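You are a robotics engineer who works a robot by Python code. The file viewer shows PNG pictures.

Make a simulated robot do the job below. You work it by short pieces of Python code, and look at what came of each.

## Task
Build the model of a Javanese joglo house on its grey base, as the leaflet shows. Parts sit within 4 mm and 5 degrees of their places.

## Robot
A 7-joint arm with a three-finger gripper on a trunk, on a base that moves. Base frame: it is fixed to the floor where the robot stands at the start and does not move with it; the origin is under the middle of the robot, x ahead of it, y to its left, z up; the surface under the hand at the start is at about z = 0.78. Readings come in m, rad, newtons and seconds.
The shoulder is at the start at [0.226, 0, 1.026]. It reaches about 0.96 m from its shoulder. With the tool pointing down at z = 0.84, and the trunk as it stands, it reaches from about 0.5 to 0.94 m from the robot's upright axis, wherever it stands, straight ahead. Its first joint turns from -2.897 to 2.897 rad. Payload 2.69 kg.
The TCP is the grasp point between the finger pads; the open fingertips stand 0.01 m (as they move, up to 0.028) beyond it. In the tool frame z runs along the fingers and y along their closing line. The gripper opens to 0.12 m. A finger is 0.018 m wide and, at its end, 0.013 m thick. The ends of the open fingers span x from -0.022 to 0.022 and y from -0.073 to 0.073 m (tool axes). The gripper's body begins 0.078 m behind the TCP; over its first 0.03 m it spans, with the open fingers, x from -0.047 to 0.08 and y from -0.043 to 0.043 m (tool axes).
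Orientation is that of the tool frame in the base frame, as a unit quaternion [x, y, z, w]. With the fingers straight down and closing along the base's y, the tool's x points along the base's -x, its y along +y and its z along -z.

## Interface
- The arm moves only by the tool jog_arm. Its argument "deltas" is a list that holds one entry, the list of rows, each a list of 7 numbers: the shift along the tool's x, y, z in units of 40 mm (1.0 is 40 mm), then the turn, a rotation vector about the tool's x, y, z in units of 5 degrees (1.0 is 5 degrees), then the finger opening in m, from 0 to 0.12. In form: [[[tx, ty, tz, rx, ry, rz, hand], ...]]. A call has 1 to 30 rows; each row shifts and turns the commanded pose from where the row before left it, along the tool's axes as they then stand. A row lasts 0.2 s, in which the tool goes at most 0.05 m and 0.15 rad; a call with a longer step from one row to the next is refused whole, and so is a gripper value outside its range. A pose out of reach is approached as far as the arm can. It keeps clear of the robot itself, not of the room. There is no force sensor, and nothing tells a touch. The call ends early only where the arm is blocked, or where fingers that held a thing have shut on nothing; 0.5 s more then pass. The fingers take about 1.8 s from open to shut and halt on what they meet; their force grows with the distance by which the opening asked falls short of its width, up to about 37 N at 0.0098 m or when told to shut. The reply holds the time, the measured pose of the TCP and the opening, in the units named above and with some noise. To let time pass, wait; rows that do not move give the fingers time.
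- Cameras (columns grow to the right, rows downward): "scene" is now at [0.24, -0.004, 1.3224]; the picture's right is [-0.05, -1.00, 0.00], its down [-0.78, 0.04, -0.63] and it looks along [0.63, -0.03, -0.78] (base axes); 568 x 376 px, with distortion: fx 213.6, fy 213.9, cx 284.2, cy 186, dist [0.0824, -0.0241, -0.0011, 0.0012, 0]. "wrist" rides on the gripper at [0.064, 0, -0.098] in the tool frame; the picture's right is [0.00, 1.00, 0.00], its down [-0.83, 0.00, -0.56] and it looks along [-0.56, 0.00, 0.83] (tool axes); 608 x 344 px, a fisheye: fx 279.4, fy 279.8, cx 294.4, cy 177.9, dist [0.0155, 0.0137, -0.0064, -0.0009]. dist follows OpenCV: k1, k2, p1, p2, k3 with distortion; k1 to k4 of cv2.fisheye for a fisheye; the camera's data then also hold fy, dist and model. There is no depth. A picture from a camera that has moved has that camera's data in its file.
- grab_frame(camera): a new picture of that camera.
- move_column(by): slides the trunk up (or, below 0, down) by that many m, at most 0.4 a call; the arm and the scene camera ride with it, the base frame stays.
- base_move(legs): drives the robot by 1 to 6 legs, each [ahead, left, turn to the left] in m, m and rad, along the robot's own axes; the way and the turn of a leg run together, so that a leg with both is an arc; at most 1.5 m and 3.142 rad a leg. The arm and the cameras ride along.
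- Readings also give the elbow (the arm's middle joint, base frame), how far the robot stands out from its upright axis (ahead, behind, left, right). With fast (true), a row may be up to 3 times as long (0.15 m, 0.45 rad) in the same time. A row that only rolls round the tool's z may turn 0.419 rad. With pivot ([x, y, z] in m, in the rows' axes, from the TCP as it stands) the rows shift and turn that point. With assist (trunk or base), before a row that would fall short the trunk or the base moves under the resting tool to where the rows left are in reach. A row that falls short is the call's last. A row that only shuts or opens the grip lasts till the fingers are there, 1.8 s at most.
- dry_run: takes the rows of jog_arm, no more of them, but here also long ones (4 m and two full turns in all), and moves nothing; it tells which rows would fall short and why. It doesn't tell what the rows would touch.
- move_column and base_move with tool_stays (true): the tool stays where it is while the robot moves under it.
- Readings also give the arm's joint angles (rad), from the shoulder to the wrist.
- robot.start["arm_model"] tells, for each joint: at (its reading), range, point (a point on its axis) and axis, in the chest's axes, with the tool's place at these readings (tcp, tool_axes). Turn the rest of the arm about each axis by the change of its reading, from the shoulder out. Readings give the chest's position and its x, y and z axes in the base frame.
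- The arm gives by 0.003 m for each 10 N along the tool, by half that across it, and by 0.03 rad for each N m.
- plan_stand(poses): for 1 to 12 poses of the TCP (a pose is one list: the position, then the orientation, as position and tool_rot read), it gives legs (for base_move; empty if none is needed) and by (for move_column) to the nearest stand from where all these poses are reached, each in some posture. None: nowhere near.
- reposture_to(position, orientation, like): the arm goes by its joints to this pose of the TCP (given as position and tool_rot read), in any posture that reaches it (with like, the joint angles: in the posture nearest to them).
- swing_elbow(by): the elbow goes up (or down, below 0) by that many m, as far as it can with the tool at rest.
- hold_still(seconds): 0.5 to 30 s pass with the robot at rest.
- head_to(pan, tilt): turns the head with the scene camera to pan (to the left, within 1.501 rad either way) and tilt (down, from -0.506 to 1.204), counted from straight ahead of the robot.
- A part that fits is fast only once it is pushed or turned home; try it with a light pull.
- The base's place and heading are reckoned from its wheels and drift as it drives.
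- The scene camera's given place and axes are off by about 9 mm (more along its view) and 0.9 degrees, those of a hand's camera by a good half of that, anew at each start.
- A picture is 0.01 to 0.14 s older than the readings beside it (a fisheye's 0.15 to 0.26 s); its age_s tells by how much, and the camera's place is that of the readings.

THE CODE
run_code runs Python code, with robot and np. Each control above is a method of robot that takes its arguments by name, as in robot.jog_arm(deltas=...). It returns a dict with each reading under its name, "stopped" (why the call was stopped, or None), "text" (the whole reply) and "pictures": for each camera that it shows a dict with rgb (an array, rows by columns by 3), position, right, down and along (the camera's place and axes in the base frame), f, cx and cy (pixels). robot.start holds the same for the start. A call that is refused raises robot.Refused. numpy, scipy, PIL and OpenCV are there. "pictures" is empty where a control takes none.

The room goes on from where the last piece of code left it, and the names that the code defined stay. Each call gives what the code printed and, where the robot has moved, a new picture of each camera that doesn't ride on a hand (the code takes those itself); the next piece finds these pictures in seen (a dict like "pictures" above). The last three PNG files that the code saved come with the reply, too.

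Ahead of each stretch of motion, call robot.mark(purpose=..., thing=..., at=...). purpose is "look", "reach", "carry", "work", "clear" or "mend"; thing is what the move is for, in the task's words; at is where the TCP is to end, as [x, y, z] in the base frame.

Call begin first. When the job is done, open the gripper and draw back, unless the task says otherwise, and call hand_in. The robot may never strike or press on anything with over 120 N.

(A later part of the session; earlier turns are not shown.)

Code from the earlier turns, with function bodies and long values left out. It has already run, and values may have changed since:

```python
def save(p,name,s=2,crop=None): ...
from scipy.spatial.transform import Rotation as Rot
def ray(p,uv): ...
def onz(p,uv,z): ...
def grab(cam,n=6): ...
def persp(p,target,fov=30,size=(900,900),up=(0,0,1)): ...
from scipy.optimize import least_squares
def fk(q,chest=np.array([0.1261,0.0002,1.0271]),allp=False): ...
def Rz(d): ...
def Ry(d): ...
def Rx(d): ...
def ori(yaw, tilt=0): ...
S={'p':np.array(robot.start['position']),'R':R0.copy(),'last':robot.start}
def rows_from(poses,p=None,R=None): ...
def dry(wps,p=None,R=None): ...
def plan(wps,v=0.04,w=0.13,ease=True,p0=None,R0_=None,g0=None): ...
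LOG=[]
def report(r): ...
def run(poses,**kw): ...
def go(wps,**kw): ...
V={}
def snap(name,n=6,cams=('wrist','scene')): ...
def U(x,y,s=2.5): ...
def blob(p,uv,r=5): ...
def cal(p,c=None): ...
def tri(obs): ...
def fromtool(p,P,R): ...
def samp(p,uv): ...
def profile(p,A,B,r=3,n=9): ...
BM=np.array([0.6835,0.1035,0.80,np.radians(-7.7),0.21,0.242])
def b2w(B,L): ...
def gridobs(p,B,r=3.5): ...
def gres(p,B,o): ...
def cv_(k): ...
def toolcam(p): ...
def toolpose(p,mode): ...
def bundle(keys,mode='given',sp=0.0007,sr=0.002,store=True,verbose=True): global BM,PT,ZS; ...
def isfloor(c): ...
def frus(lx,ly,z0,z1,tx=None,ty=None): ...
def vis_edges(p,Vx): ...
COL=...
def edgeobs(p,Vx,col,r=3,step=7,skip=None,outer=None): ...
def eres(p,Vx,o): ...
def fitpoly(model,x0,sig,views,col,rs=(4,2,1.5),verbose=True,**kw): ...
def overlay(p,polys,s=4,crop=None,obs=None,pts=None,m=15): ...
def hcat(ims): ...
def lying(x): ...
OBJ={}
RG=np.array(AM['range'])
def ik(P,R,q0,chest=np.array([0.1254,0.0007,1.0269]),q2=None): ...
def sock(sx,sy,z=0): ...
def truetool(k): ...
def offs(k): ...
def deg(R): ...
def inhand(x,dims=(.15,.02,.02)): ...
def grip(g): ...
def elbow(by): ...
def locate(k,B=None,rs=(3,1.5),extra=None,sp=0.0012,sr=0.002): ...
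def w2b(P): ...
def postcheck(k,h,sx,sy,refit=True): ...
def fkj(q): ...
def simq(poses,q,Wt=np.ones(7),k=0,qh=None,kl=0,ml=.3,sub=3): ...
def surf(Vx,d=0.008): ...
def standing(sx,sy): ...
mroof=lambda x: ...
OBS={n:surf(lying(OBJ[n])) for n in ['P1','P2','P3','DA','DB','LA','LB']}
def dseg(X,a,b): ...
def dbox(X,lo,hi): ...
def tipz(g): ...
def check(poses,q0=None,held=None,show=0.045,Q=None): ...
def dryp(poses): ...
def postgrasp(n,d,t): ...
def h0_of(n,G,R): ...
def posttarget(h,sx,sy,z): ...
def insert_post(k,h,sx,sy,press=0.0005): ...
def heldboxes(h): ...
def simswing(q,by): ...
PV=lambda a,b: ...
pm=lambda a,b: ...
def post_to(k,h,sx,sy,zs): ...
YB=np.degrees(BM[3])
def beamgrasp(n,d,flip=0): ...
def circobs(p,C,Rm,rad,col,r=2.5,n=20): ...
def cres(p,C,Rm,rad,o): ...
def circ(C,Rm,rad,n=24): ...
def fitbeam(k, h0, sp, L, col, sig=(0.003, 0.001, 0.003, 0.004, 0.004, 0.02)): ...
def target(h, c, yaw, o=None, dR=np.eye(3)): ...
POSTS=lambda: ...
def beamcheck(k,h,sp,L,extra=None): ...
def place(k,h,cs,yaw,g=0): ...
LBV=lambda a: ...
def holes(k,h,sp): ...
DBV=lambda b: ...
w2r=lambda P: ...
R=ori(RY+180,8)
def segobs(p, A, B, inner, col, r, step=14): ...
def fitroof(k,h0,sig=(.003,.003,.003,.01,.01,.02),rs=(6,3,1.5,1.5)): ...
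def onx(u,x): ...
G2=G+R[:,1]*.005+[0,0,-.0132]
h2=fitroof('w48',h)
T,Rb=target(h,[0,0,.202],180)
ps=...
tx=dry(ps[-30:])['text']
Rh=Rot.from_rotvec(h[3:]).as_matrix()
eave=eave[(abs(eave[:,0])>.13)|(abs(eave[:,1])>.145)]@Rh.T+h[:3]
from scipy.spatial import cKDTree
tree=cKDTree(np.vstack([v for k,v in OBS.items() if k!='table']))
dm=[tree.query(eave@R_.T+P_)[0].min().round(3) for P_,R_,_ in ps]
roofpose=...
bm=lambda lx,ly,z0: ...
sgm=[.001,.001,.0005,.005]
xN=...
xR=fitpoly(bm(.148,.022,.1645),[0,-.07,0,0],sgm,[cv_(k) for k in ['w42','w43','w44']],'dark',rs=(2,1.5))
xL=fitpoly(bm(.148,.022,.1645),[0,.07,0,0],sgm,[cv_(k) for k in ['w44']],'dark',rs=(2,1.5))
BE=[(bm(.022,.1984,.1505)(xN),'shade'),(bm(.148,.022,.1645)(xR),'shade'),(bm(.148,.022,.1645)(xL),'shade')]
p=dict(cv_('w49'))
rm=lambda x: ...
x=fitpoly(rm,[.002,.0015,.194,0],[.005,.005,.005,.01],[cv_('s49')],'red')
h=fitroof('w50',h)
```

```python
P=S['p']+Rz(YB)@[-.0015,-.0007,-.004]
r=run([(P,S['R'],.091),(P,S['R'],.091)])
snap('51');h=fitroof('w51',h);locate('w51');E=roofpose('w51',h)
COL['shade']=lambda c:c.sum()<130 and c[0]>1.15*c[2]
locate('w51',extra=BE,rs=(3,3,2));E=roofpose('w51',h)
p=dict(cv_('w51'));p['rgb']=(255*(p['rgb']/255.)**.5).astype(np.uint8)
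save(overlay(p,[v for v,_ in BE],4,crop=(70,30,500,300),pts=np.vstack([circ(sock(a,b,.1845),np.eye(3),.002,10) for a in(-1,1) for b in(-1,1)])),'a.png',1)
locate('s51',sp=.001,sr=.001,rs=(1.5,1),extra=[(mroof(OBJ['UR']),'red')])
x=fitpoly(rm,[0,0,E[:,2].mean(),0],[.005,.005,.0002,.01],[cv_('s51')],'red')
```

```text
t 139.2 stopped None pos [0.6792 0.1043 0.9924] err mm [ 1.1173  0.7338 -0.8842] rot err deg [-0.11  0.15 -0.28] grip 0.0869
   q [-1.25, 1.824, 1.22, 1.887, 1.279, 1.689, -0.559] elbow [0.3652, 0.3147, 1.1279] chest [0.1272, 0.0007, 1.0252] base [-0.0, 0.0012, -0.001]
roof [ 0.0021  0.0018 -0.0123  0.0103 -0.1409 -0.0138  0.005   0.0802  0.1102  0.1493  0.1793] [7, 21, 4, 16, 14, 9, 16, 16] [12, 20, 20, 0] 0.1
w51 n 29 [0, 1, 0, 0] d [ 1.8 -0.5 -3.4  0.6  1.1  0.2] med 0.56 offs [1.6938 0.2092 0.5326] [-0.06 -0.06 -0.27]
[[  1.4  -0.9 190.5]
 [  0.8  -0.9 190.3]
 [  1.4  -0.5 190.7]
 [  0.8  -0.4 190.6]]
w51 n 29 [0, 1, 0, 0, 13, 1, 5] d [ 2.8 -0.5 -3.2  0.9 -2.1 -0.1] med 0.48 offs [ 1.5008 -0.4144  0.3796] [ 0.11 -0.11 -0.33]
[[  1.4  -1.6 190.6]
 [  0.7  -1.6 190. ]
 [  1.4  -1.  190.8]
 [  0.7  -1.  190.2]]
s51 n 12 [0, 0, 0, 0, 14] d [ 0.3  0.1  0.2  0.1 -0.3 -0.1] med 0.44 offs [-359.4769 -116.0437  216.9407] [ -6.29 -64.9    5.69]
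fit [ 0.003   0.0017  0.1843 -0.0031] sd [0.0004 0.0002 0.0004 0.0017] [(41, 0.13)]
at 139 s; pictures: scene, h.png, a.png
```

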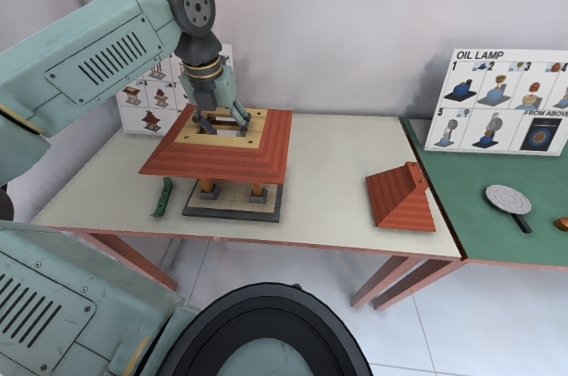

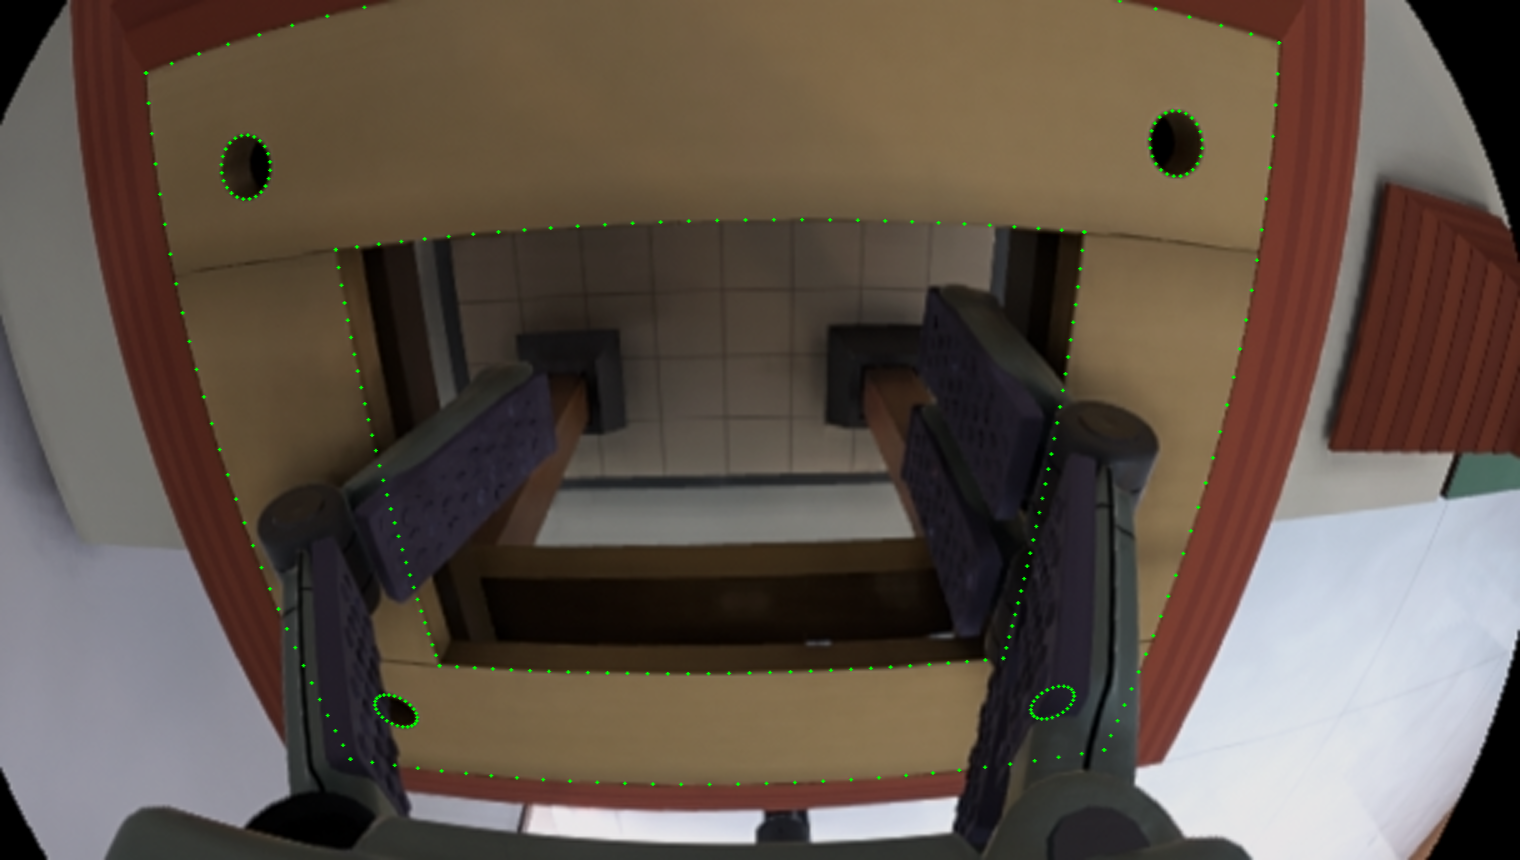

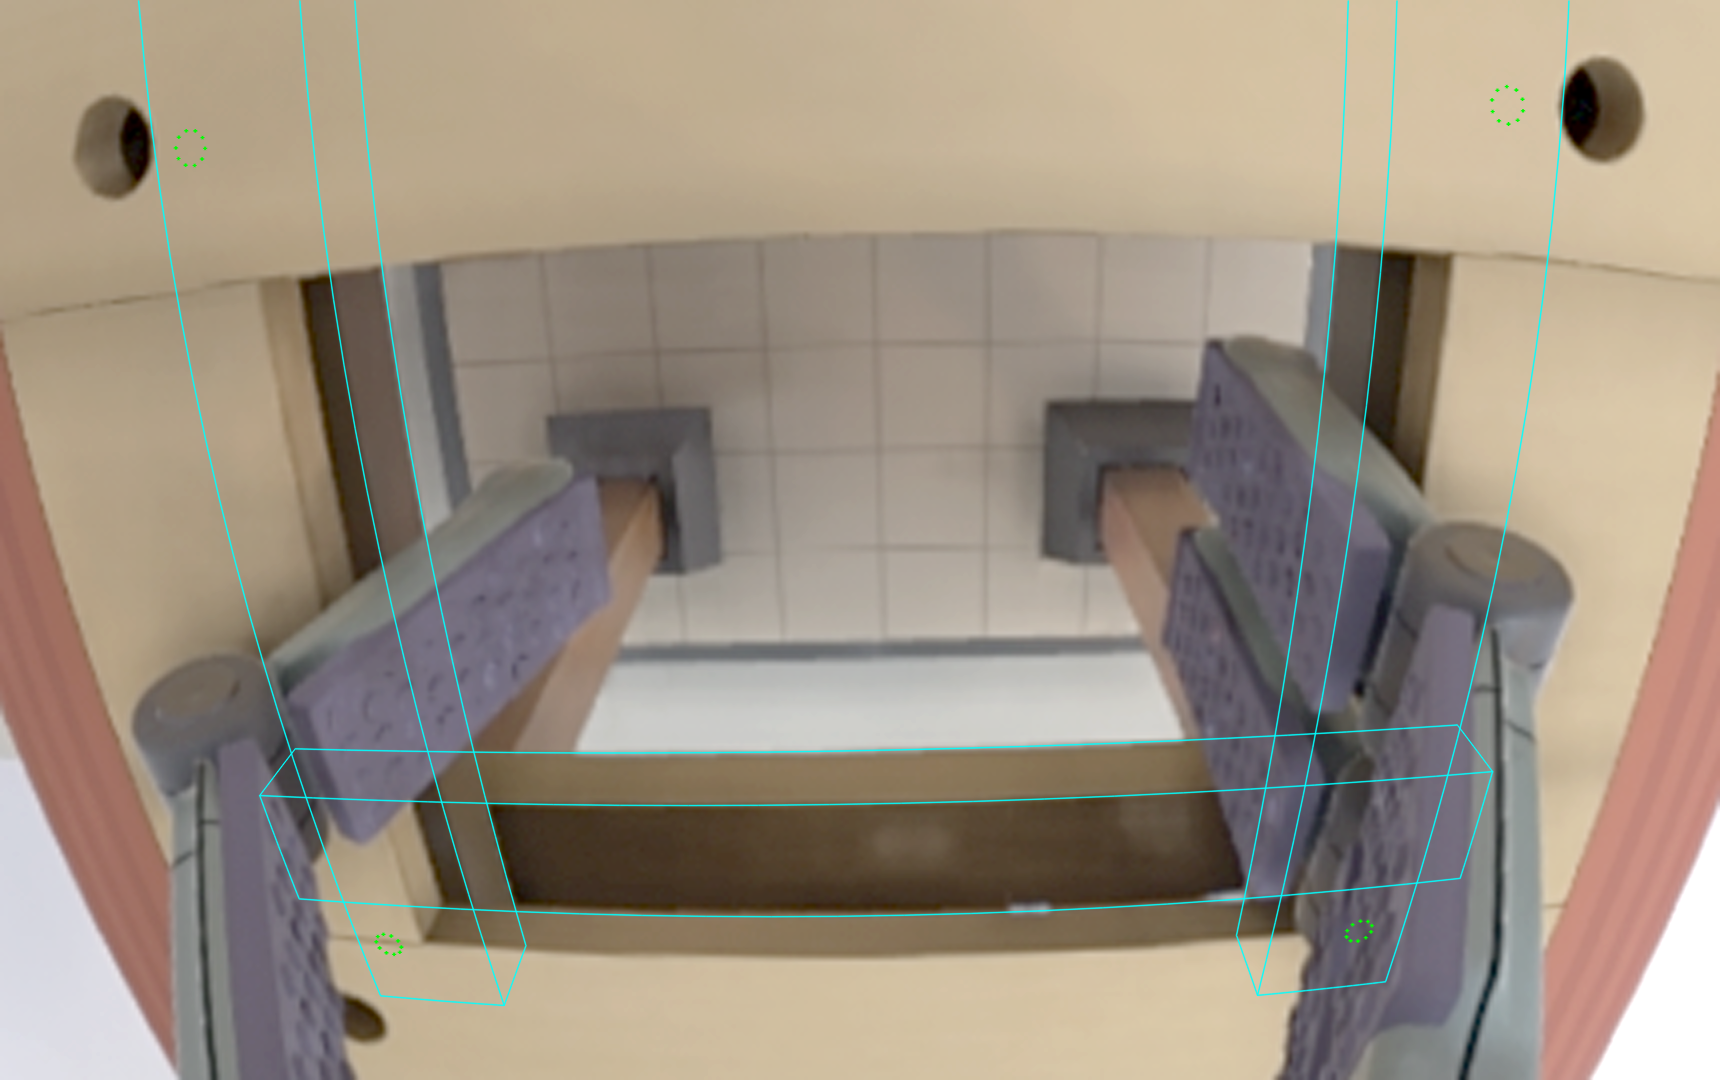

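```python
P=S['p']+Rz(YB)@[-.0009,.0008,0];Rn=Rz(.2)@S['R']
r=run([(P+[0,0,-z],Rn,.091) for z in [.003,.0055,.0075,.0075]])
snap('52');h=fitroof('w52',h);locate('w52');E=roofpose('w52',h)
locate('w52',extra=BE,rs=(3,3,2));E=roofpose('w52',h)
def roofpic(k):
    p=dict(cv_(k));p['rgb']=(255*(p['rgb']/255.)**.5).astype(np.uint8)
    save(overlay(p,[v for v,_ in BE],3.5,crop=(70,30,500,300),pts=np.vstack([circ(sock(a,b,.1845),np.eye(3),.002,10) for a in(-1,1) for b in(-1,1)])),'a.png',1)
roofpic('w52')
```

```text
t 140.3 stopped None pos [0.679  0.1048 0.9832] err mm [ 1.7002  0.3189 -2.5842] rot err deg [-0.11  0.15 -0.48] grip 0.0869
   q [-1.257, 1.813, 1.23, 1.901, 1.292, 1.679, -0.56] elbow [0.3661, 0.3164, 1.1203] chest [0.1272, 0.0006, 1.0252] base [-0.0, 0.0012, -0.001]
roof [ 0.002   0.0018 -0.0122  0.0098 -0.141  -0.0139  0.005   0.0802  0.1102  0.1494  0.1793] [7, 21, 4, 16, 14, 9, 16, 16] [12, 20, 20, 0] 0.11
w52 n 29 [0, 0, 0, 0] d [-0.1  0.8 -1.2  0.4  0.5 -1. ] med 0.56 offs [ 0.3657  0.419  -1.7709] [-0.04  0.   -0.45]
[[ -0.9  -0.1 180.6]
 [ -1.4  -0.1 180.5]
 [ -0.9   0.3 181. ]
 [ -1.4   0.4 180.8]]
w52 n 28 [0, 0, 0, 0, 25, 4, 4] d [ 0.5 -0.3 -0.7 -2.5 -1.5 -1.4] med 1.82 offs [ 0.6905 -0.056  -2.5387] [ 0.09  0.15 -0.48]
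[[ -0.4  -0.5 179.8]
 [ -1.   -0.5 179.4]
 [ -0.4  -0.1 180.5]
 [ -1.   -0.1 180.1]]
at 140 s; pictures: scene, h.png, a.png
```

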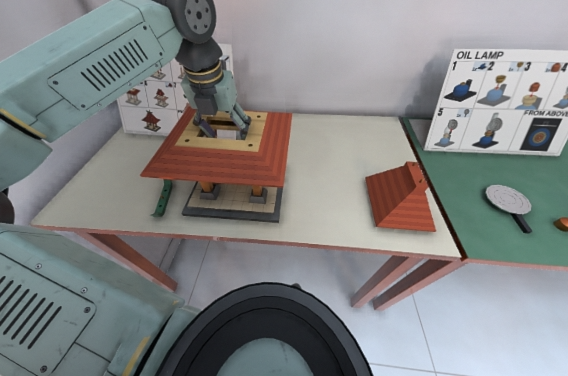

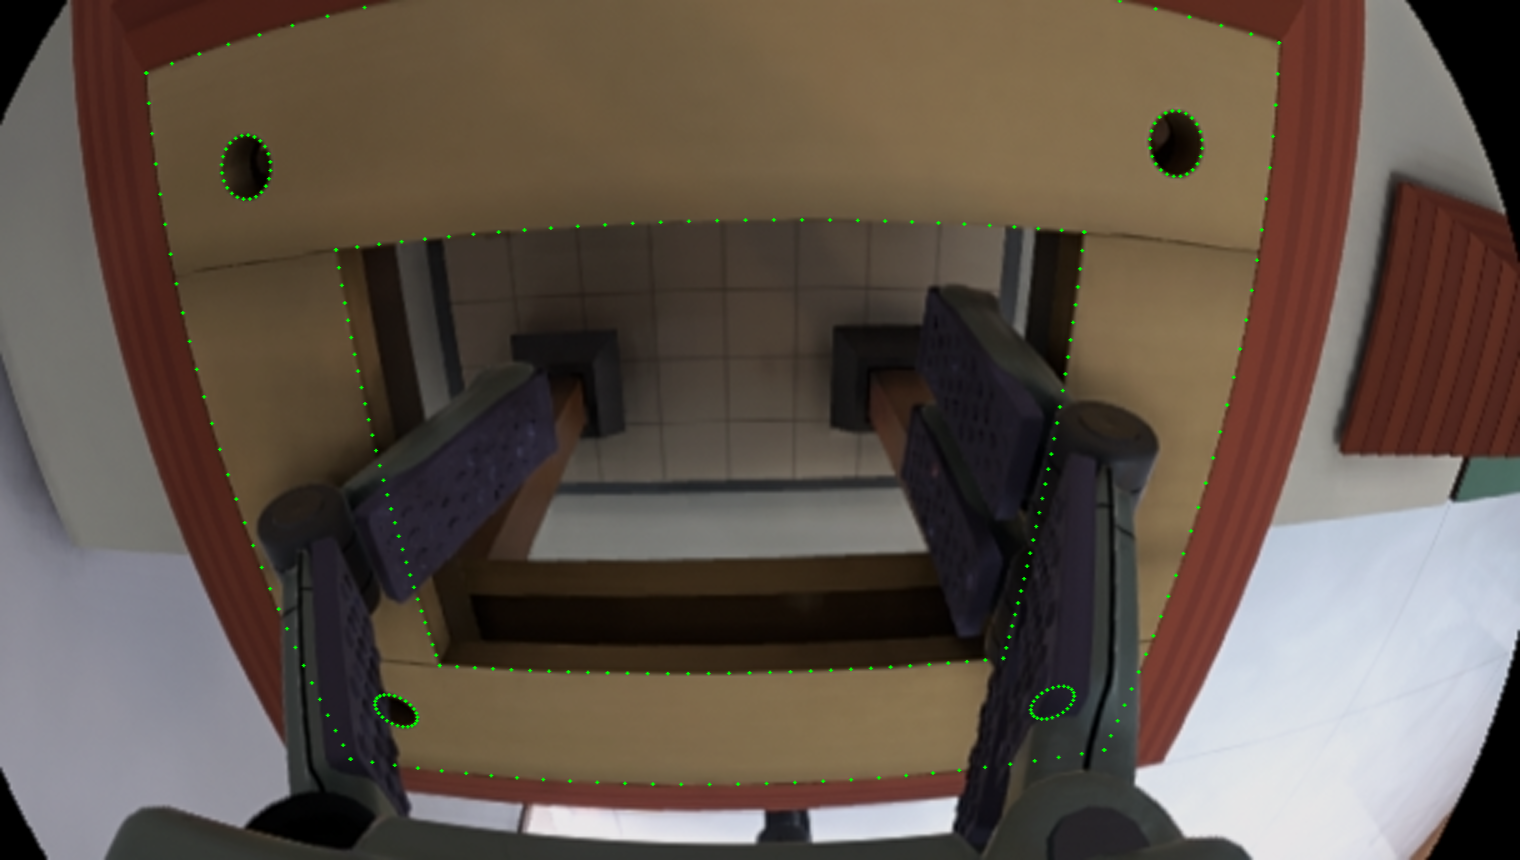

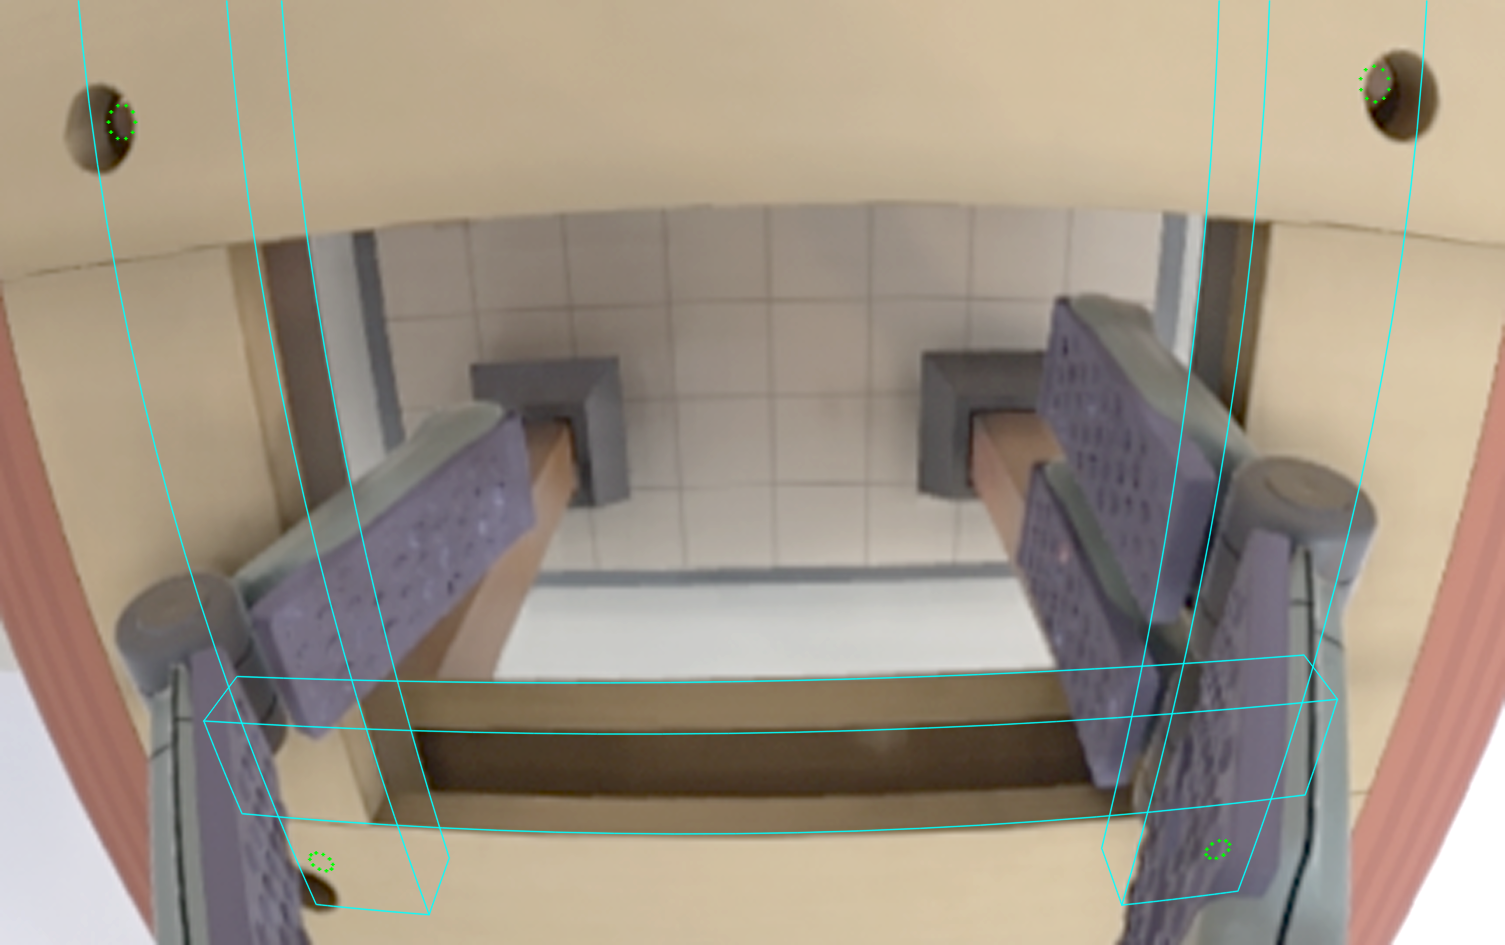

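```python
P=S['p']+Rz(YB)@[.0004,0,0]
robot.mark(purpose='work',thing='press the lower roof home',at=list(P-[0,0,.005]))
r=run([(P+[0,0,-z],S['R'],.091) for z in [.0025,.005,.005]])
snap('53');h=fitroof('w53',h);locate('w53');E=roofpose('w53',h);roofpic('w53')
q=toolcam(V['w47']);Rh=Rot.from_rotvec([0.0078,-0.136,-0.0134]).as_matrix()
for u in [(720,644),(720,673)]:
    d=ray(q,U(*u))@Rh;o=(q['position']-[0.0021,0.0014,-0.0123])@Rh;print(o+d*(-.04-o[0])/d[0])
```

```text
t 141.0 stopped None pos [0.678  0.1068 0.9806] err mm [ 0.3039  2.3733 -0.1842] rot err deg [-0.14 -0.19 -0.36] grip 0.0869
   q [-1.26, 1.808, 1.236, 1.911, 1.297, 1.672, -0.564] elbow [0.365, 0.3196, 1.1213] chest [0.127, 0.0006, 1.0253] base [-0.0, 0.0012, -0.001]
roof [ 0.002   0.0019 -0.0122  0.0095 -0.1404 -0.014   0.005   0.0803  0.1102  0.1494  0.1794] [7, 21, 4, 16, 14, 9, 16, 16] [12, 20, 20, 0] 0.11
w53 n 30 [0, 0, 0, 0] d [ 0.9 -1.1  0.3  0.1  1.4 -1.1] med 0.54 offs [-0.2987  0.6632 -1.1152] [-0.14 -0.31 -0.36]
[[ -1.3   0.1 176.4]
 [ -1.6   0.1 176.5]
 [ -1.3   0.4 176.1]
 [ -1.6   0.4 176.2]]
[-0.04    0.0007  0.0078]
[-0.04    0.0008 -0.0003]
at 141 s; pictures: scene, h.png, a.png
```

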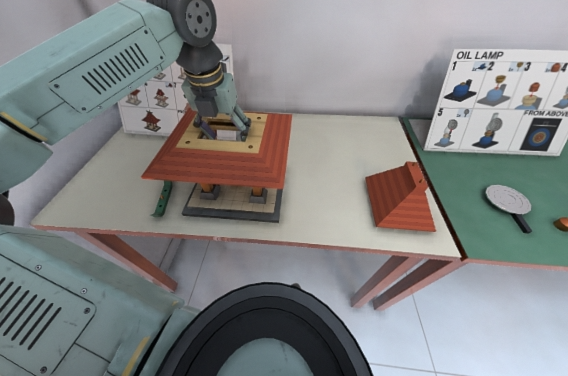

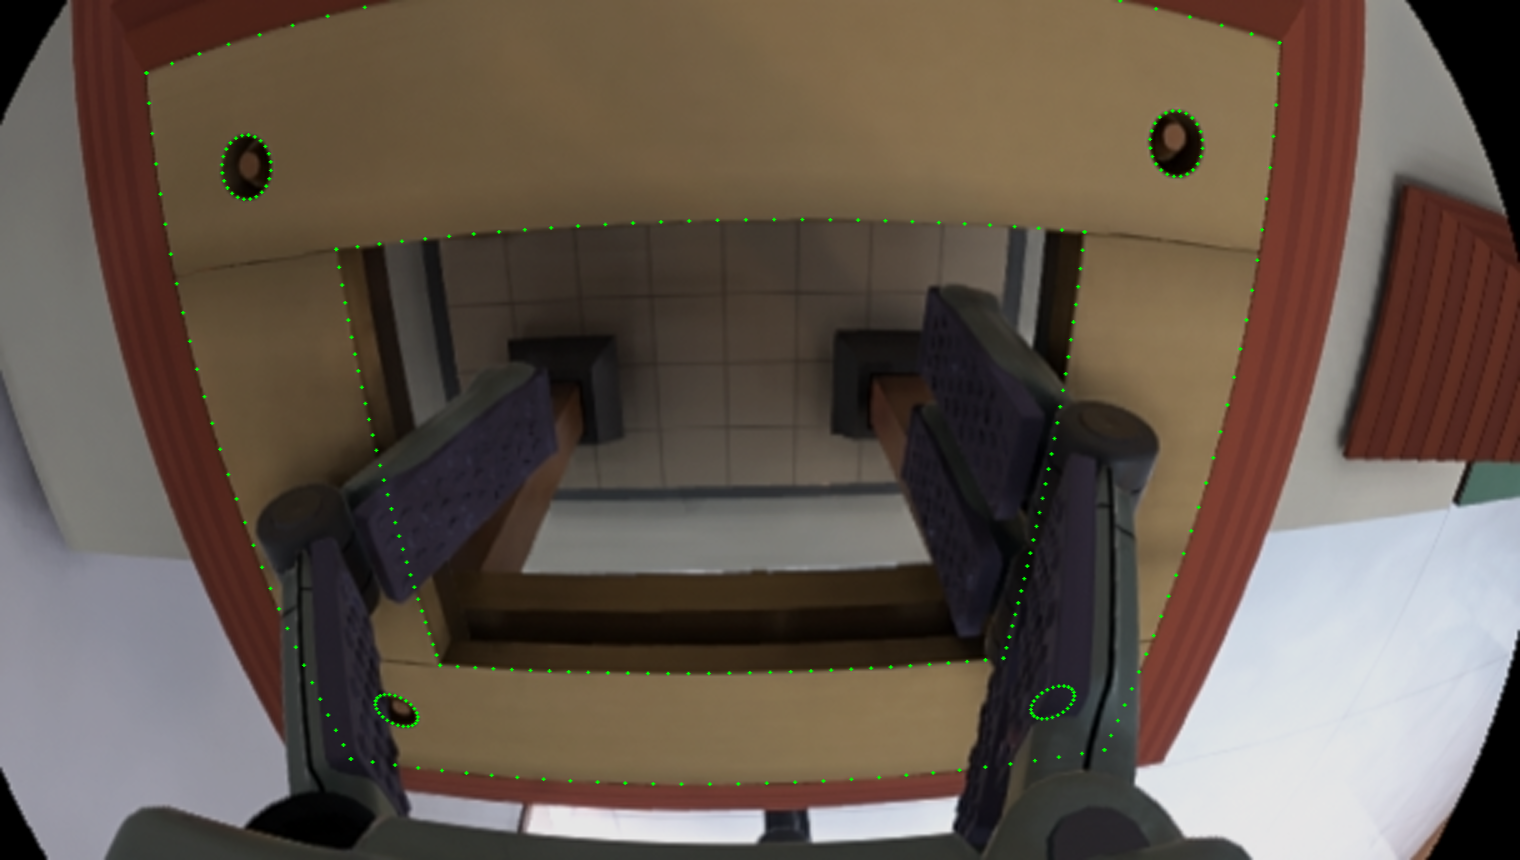

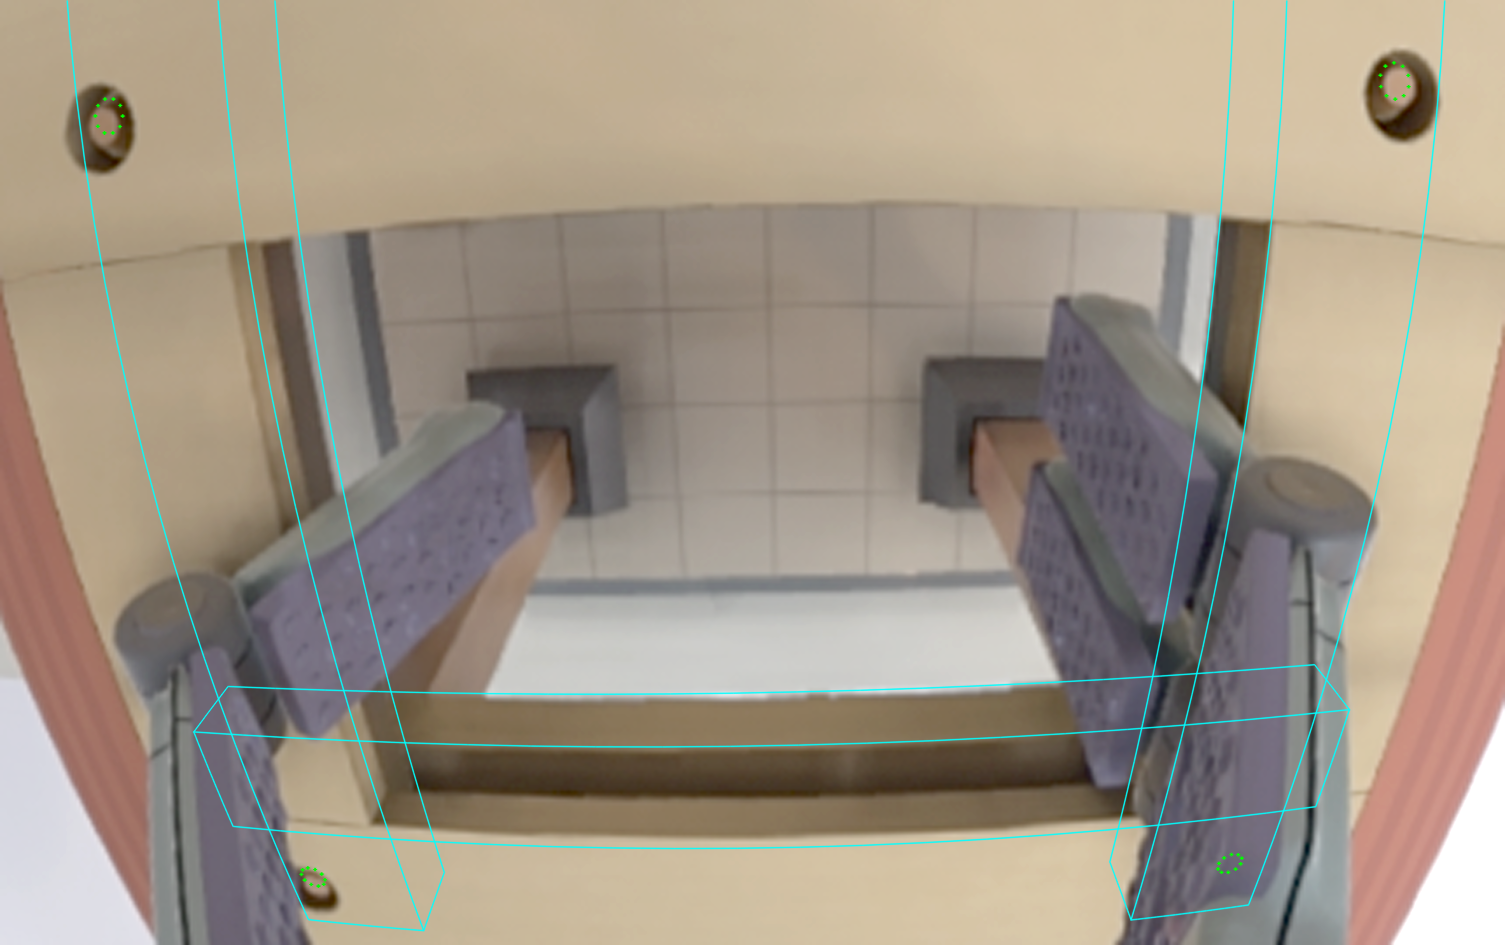

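```python
T3=lambda *a:tri([(cv_(k),U(*u)) for k,u in a])
ur=OBJ['UR'];w2u=lambda P:(P-ur[:3])@Rz(np.degrees(ur[3]))
print('far-left top',w2u(T3(('w0',(481,316)),('w25',(1447,242)),('w6',(770,180)))))
print('near-left top',w2u(T3(('w0',(479,134)),('w25',(1339,562)),('w6',(884,185)))))
print('far-right top',w2u(T3(('w0',(429,312)),('w25',(1506,241)))))
print('near-left foot',w2u(T3(('w25',(1309,524)),('w6',(883,208)))))
print('pin tips',w2u(T3(('w0',(443,299)),('w25',(1503,327)),('w38',(1504,317)))),w2u(T3(('w0',(438,174)),('w25',(1418,543)),('w6',(864,167)),('w38',(1467,413)))))
g0=T3(('w2',(1086,92)),('w40',(1312,359)),('w44',(475,385)),('w39',(267,392)));g1=T3(('w2',(1006,174)),('w40',(1299,227)),('w44',(437,289)),('w39',(227,307)))
print('green holes',g0,g1,np.linalg.norm(g1-g0),'pin',T3(('w40',(1326,308)),('w39',(235,358)),('w2',(1054,145))))
print('horn',T3(('w40',(1333,119)),('w36',(937,270))))
save(hcat([np.clip(V['w4']['rgb'][55:135,480:570]*1.8,0,255).astype(np.uint8),np.clip(V['w40']['rgb'][40:195,490:550]*1.8,0,255).astype(np.uint8),V['w15']['rgb'][190:275,410:495][::-1,::-1]]),'a.png',7)
def ikh(P,R,q0):
    s=least_squares(lambda q:np.r_[(fkj(q)[0]-P)*1000,Rot.from_matrix(fkj(q)[1].T@R).as_rotvec()*300,np.maximum(.25-np.minimum(q-RG[:,0],RG[:,1]-q),0)],q0,bounds=(RG[:,0],RG[:,1]));return s.x.round(2),np.linalg.norm(s.fun[:6]).round(1)
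for z in [1.13,1.15,1.17,1.19]:
    for t in [0,10]:
        P=np.r_[BM[:2],z];print(z,t,ikh(P,ori(YB+90,t),np.array([-1.2,2,1.2,1.5,1.1,1.8,.9])),dry([(S['p']+[0,0,.1],S['R'],.05),(P,ori(YB+90,t),.05)])['text'])
```

```text
far-left top [0.0418 0.0148 0.1219]
near-left top [-0.0416  0.0144  0.1209]
far-right top [ 0.0417 -0.0119  0.1198]
near-left foot [-0.043   0.0108  0.1033]
pin tips [0.0289 0.001  0.1316] [-0.0277  0.0012  0.1322]
green holes [0.6062 0.3162 0.7902] [0.6623 0.3188 0.79  ] 0.056115221138604905 pin [0.6351 0.3181 0.8014]
horn [0.7013 0.3101 0.8045]
1.13 0 (array([-1.12,  2.09,  1.18,  1.5 ,  1.04,  1.94,  1.11]), np.float64(0.0)) every row is in reach
1.13 10 (array([-1.14,  2.05,  1.17,  1.45,  0.93,  1.91,  1.14]), np.float64(0.0)) every row is in reach
1.15 0 (array([-1.1 ,  2.12,  1.17,  1.45,  1.03,  1.98,  1.13]), np.float64(0.0)) every row is in reach
1.15 10 (array([-1.13,  2.08,  1.16,  1.4 ,  0.92,  1.94,  1.15]), np.float64(0.0)) every row is in reach
1.17 0 (array([-1.08,  2.15,  1.17,  1.39,  1.01,  2.01,  1.15]), np.float64(0.0)) every row is in reach
1.17 10 (array([-1.1 ,  2.11,  1.16,  1.34,  0.9 ,  1.98,  1.16]), np.float64(0.0)) every row is in reach
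1.19 0 (array([-1.09,  2.16,  1.15,  1.37,  1.01,  2.01,  1.16]), np.float64(10.7)) would fall short: row 2 (row 2: joint 2, 6 at its end (1 is at the shoulder); short by 0.012 m and 0.14 rad; no clear posture reaches the last pose from here; it does with the base 0.2 m ahead and 0.0 to the left; it does with the tool turned by [-0.035, -0.262, 0.0] rad about the base axes; with assist the robot looks for a place from which the rows are in reach)
1.19 10 (array([-1.09,  2.15,  1.17,  1.27,  0.88,  2.01,  1.19]), np.float64(0.0)) every row is in reach
at 141 s; pictures: scene, a.png
```

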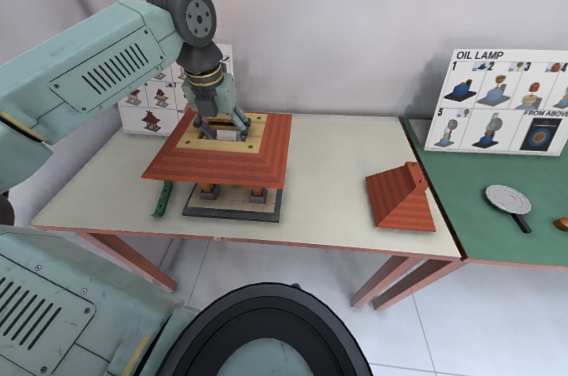

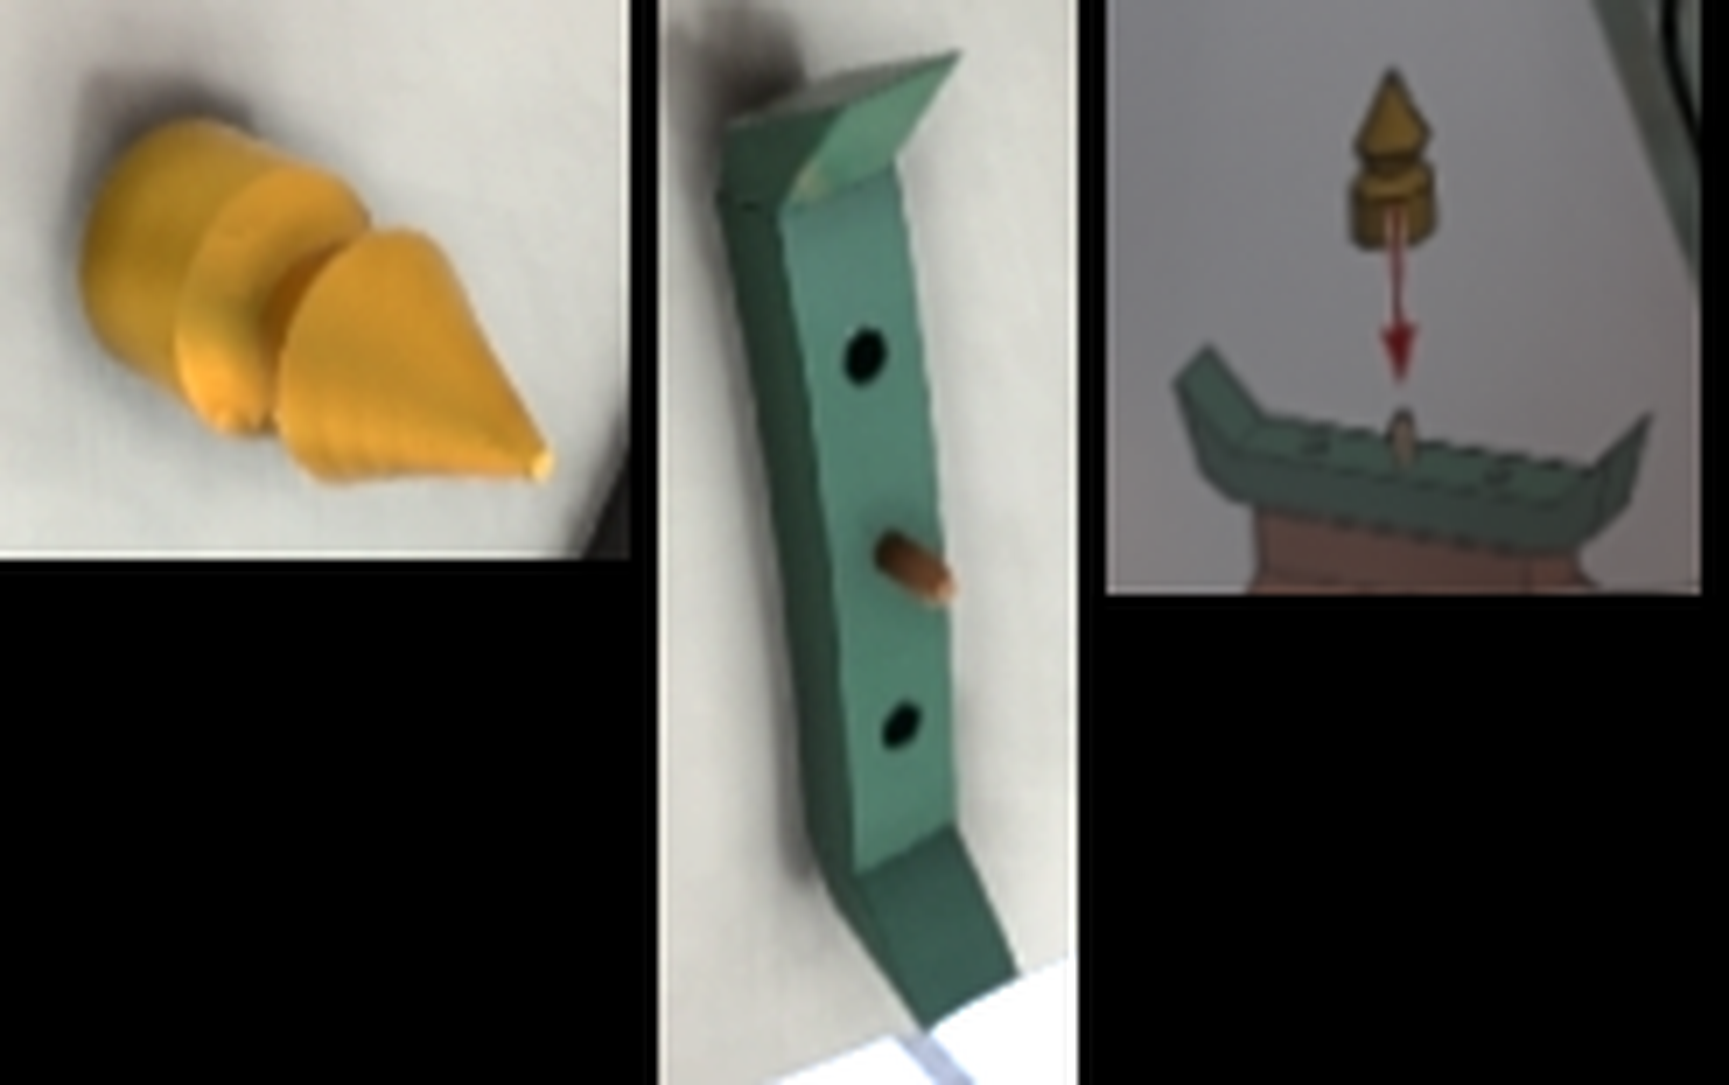

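```python
P=S['p']+Rz(YB)@[.0008,0,.0008]
robot.mark(purpose='clear',thing='lower roof',at=list(P+[0,-.02,.09]))
r=run([(P,S['R'],.091),(P,S['R'],.07)]+plan([(P+[0,0,.05],S['R'],.058),(P+[-.005,-.02,.095],S['R'],.046)],p0=P,g0=.07))
snap('54');locate('w54')
Pt,Rt=truetool('w54');h0=np.r_[Rt.T@(b2w(BM,[0,0,.1863])-Pt),Rot.from_matrix(Rt.T@ori(YB+180)).as_rotvec()]
h=fitroof('w54',h0);E=roofpose('w54',h)
rm2=lambda x:b2w(BM,frus(x[4],x[5],-x[6],0,.15,.18)@Rz(np.degrees(x[3])).T+x[:3])
c=E.mean(0)+[0,0,.01];ya=((E[0,1]+E[1,1]-E[2,1]-E[3,1])/.22+(E[1,0]+E[3,0]-E[0,0]-E[2,0])/.28)/2;print(c,ya)
xr=fitpoly(rm2,[*c,ya,.276,.305,.0355],[.002,.002,.0001,.01,.003,.003,.002],[cv_('w54')],'red',rs=(3,2,1.5))
save(overlay(cv_('w54'),[rm2(xr)],2.5,crop=(0,0,608,344),obs=fitpoly.O[0]),'a.png',1)
```

```text
t 143.0 stopped None pos [0.6739 0.0872 1.0779] err mm [0.4113 2.882  1.3158] rot err deg [ 0.22  0.13 -0.23] grip 0.046
   q [-1.197, 1.951, 1.112, 1.759, 1.154, 1.796, -0.565] elbow [0.3739, 0.2937, 1.1764] chest [0.127, 0.0006, 1.0252] base [-0.0, 0.0012, -0.001]
w54 n 32 [0, 1, 0, 0] d [ 0.6 -0.6  2.3  0.4  1.2 -0.8] med 0.97 offs [-0.385   1.3781 -2.401 ] [ 0.15  0.13 -0.36]
roof [-0.009  -0.0179  0.0815  0.0072 -0.1329 -0.0154  0.0049  0.08    0.1103  0.1496  0.1796] [7, 11, 3, 7, 12, 18, 9, 8] [0, 20, 20, 0] 0.06
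[[ -0.9  -0.4 176.5]
 [ -1.   -0.4 176.4]
 [ -0.9  -0.3 176.3]
 [ -1.   -0.3 176.2]]
[-0.001  -0.0004  0.1864] -0.0008845565228266775
fit [-0.0002  0.0001  0.1864 -0.0011  0.2752  0.3038  0.0368] sd [0.0014 0.0001 0.0001 0.0006 0.0025 0.0018 0.0014] [(84, 0.04)]
at 143 s; pictures: scene, h.png, a.png
```

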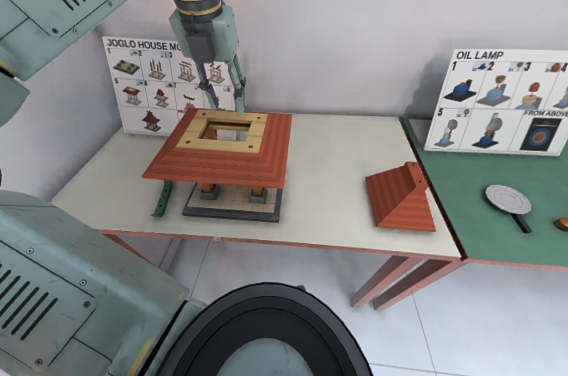

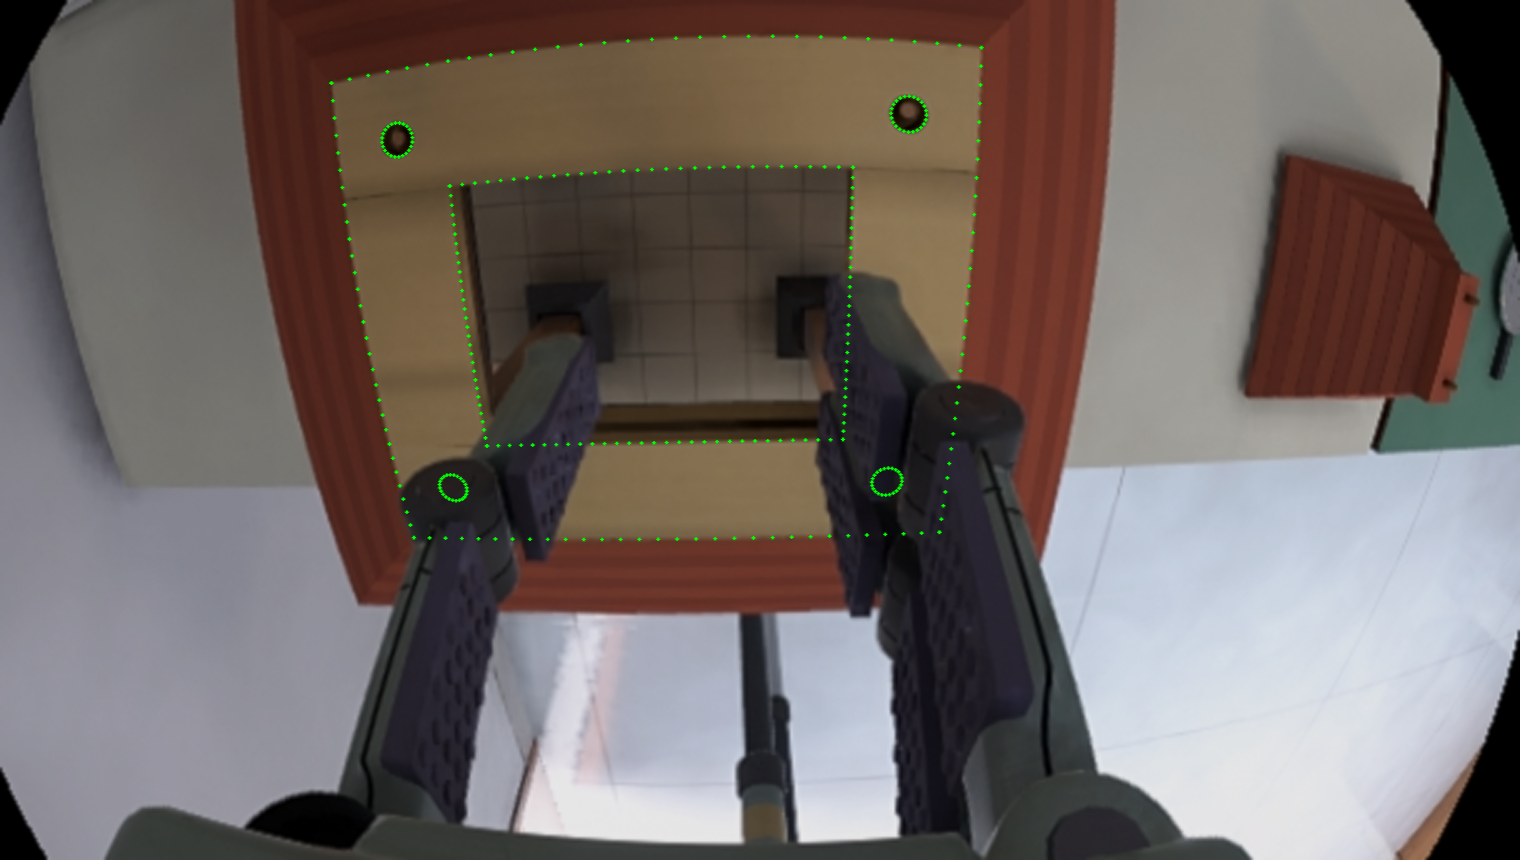

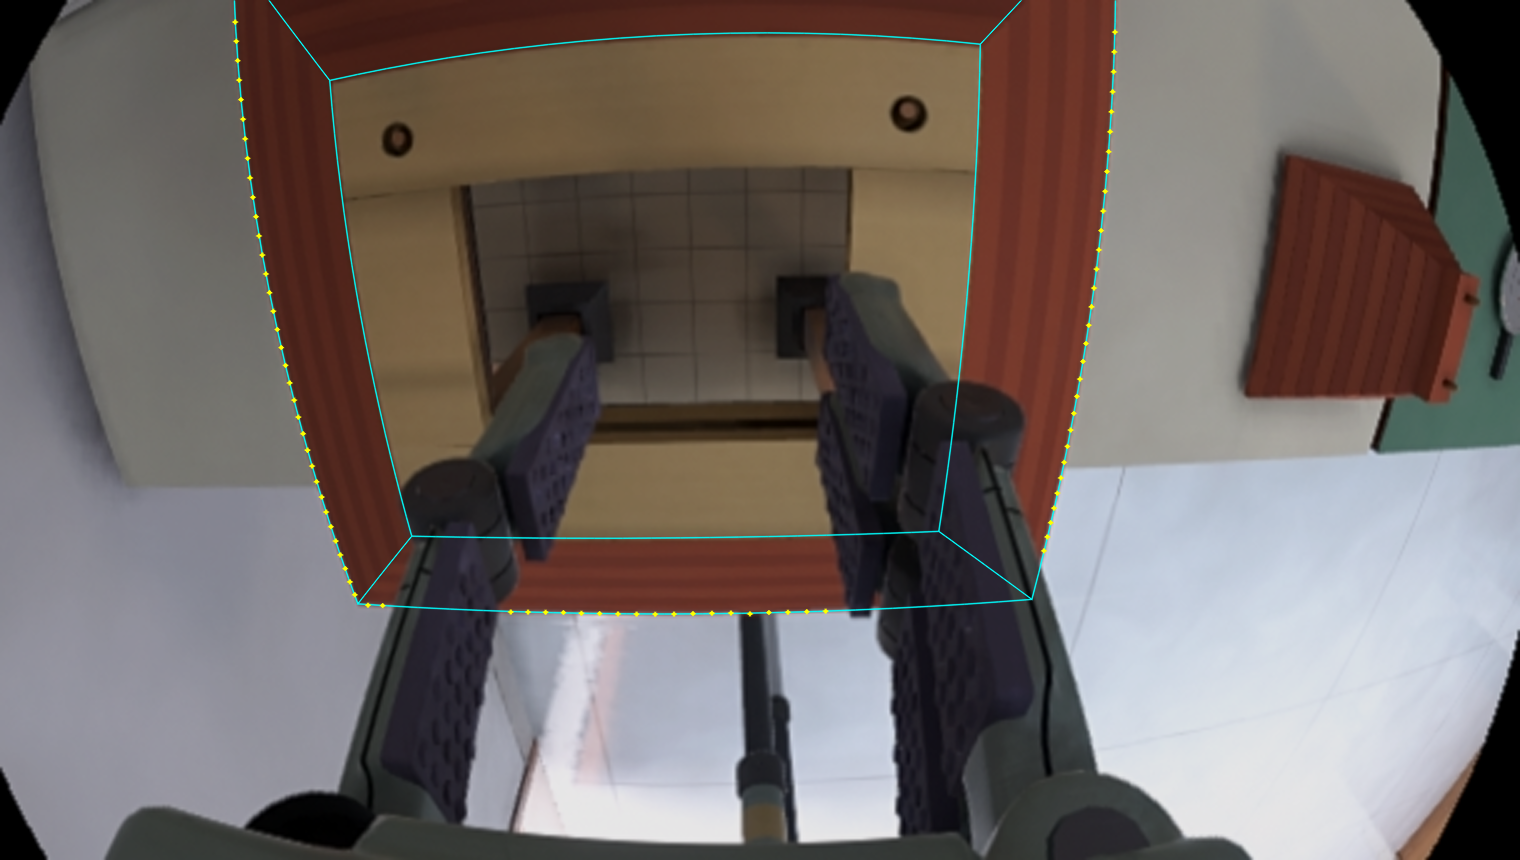

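```python
XR=np.array([-.0007,-.0002,.1864,-.001,.2742,.3040,.0367]);LRV=rm2(XR)
X=surf(LRV);Xb=w2b(X);OBS['LR']=X[(Xb[:,2]>.151)|(abs(Xb[:,0])>.13)|(abs(Xb[:,1])>.145)]
UY=np.degrees(ur[3]);R=ori(UY+180,8);top=ur[:3]+[0,0,.121]
OFF=np.array([-.001,.001,-.002]);G=top+[0,0,-.0105]-R[:,2]*.0275-OFF;print(G)
ps=plan([((.63,-.17,1.06),R,.046),(G+[0,0,.05],R,.046)]);q=check(ps);tx=dry(ps+[(G,R,.046)])['text'];print(tx)
check(plan([(G,R,.046)],p0=ps[-1][0],R0_=R),q)
if tx=='every row is in reach':
    robot.mark(purpose='reach',thing='upper roof',at=list(G))
    r=run(ps+[ps[-1]]);snap('55')
    locate('w55',extra=[(mroof(ur),'red')])
    RB=frus(.0834,.026,.105,.121)@Rz(UY).T+ur[:3]
    save(overlay(cv_('w55'),[mroof(ur),RB],2.5,crop=(0,0,608,344)),'a.png',1)
    save(np.clip(V['w55']['rgb']*1.6,0,255).astype(np.uint8),'b.png',5,(200,30,380,230))
```

```text
[ 0.5911 -0.3592  0.9252]
13 rows; qend [-0.13  2.04  1.49  1.73  1.24  1.56 -1.5 ] margin [1.69 0.06 1.08 0.69 1.63 0.23 1.5 ] elbow [0.548 0.006 1.192]
    {'UR-fing': (0.033, 12)}
every row is in reach
2 rows; qend [-0.12  1.98  1.56  1.79  1.31  1.49 -1.54] margin [2.74 0.15 1.01 0.77 1.56 0.48 1.46] elbow [0.557 0.006 1.171]
    {'UR-fing': (0.009, 1)}
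t 146.1 stopped None pos [ 0.5873 -0.3535  0.9728] err mm [-3.8037  5.7467 -2.3541] rot err deg [ 0.2   0.05 -0.3 ] grip 0.046
   q [-0.129, 1.93, 1.395, 1.761, 1.321, 1.663, -1.534] elbow [0.5625, 0.0096, 1.1626] chest [0.127, -0.0008, 1.0265] base [-0.0, 0.0012, -0.001]
w55 n 16 [0, 0, 0, 0, 28] d [ 3.7 -0.5  0.1 -0.  -4.3 -1.4] med 0.52 offs [-5.14    2.7933 -3.3277] [ 0.54  0.02 -0.4 ]
at 146 s; pictures: scene, a.png, b.png
```

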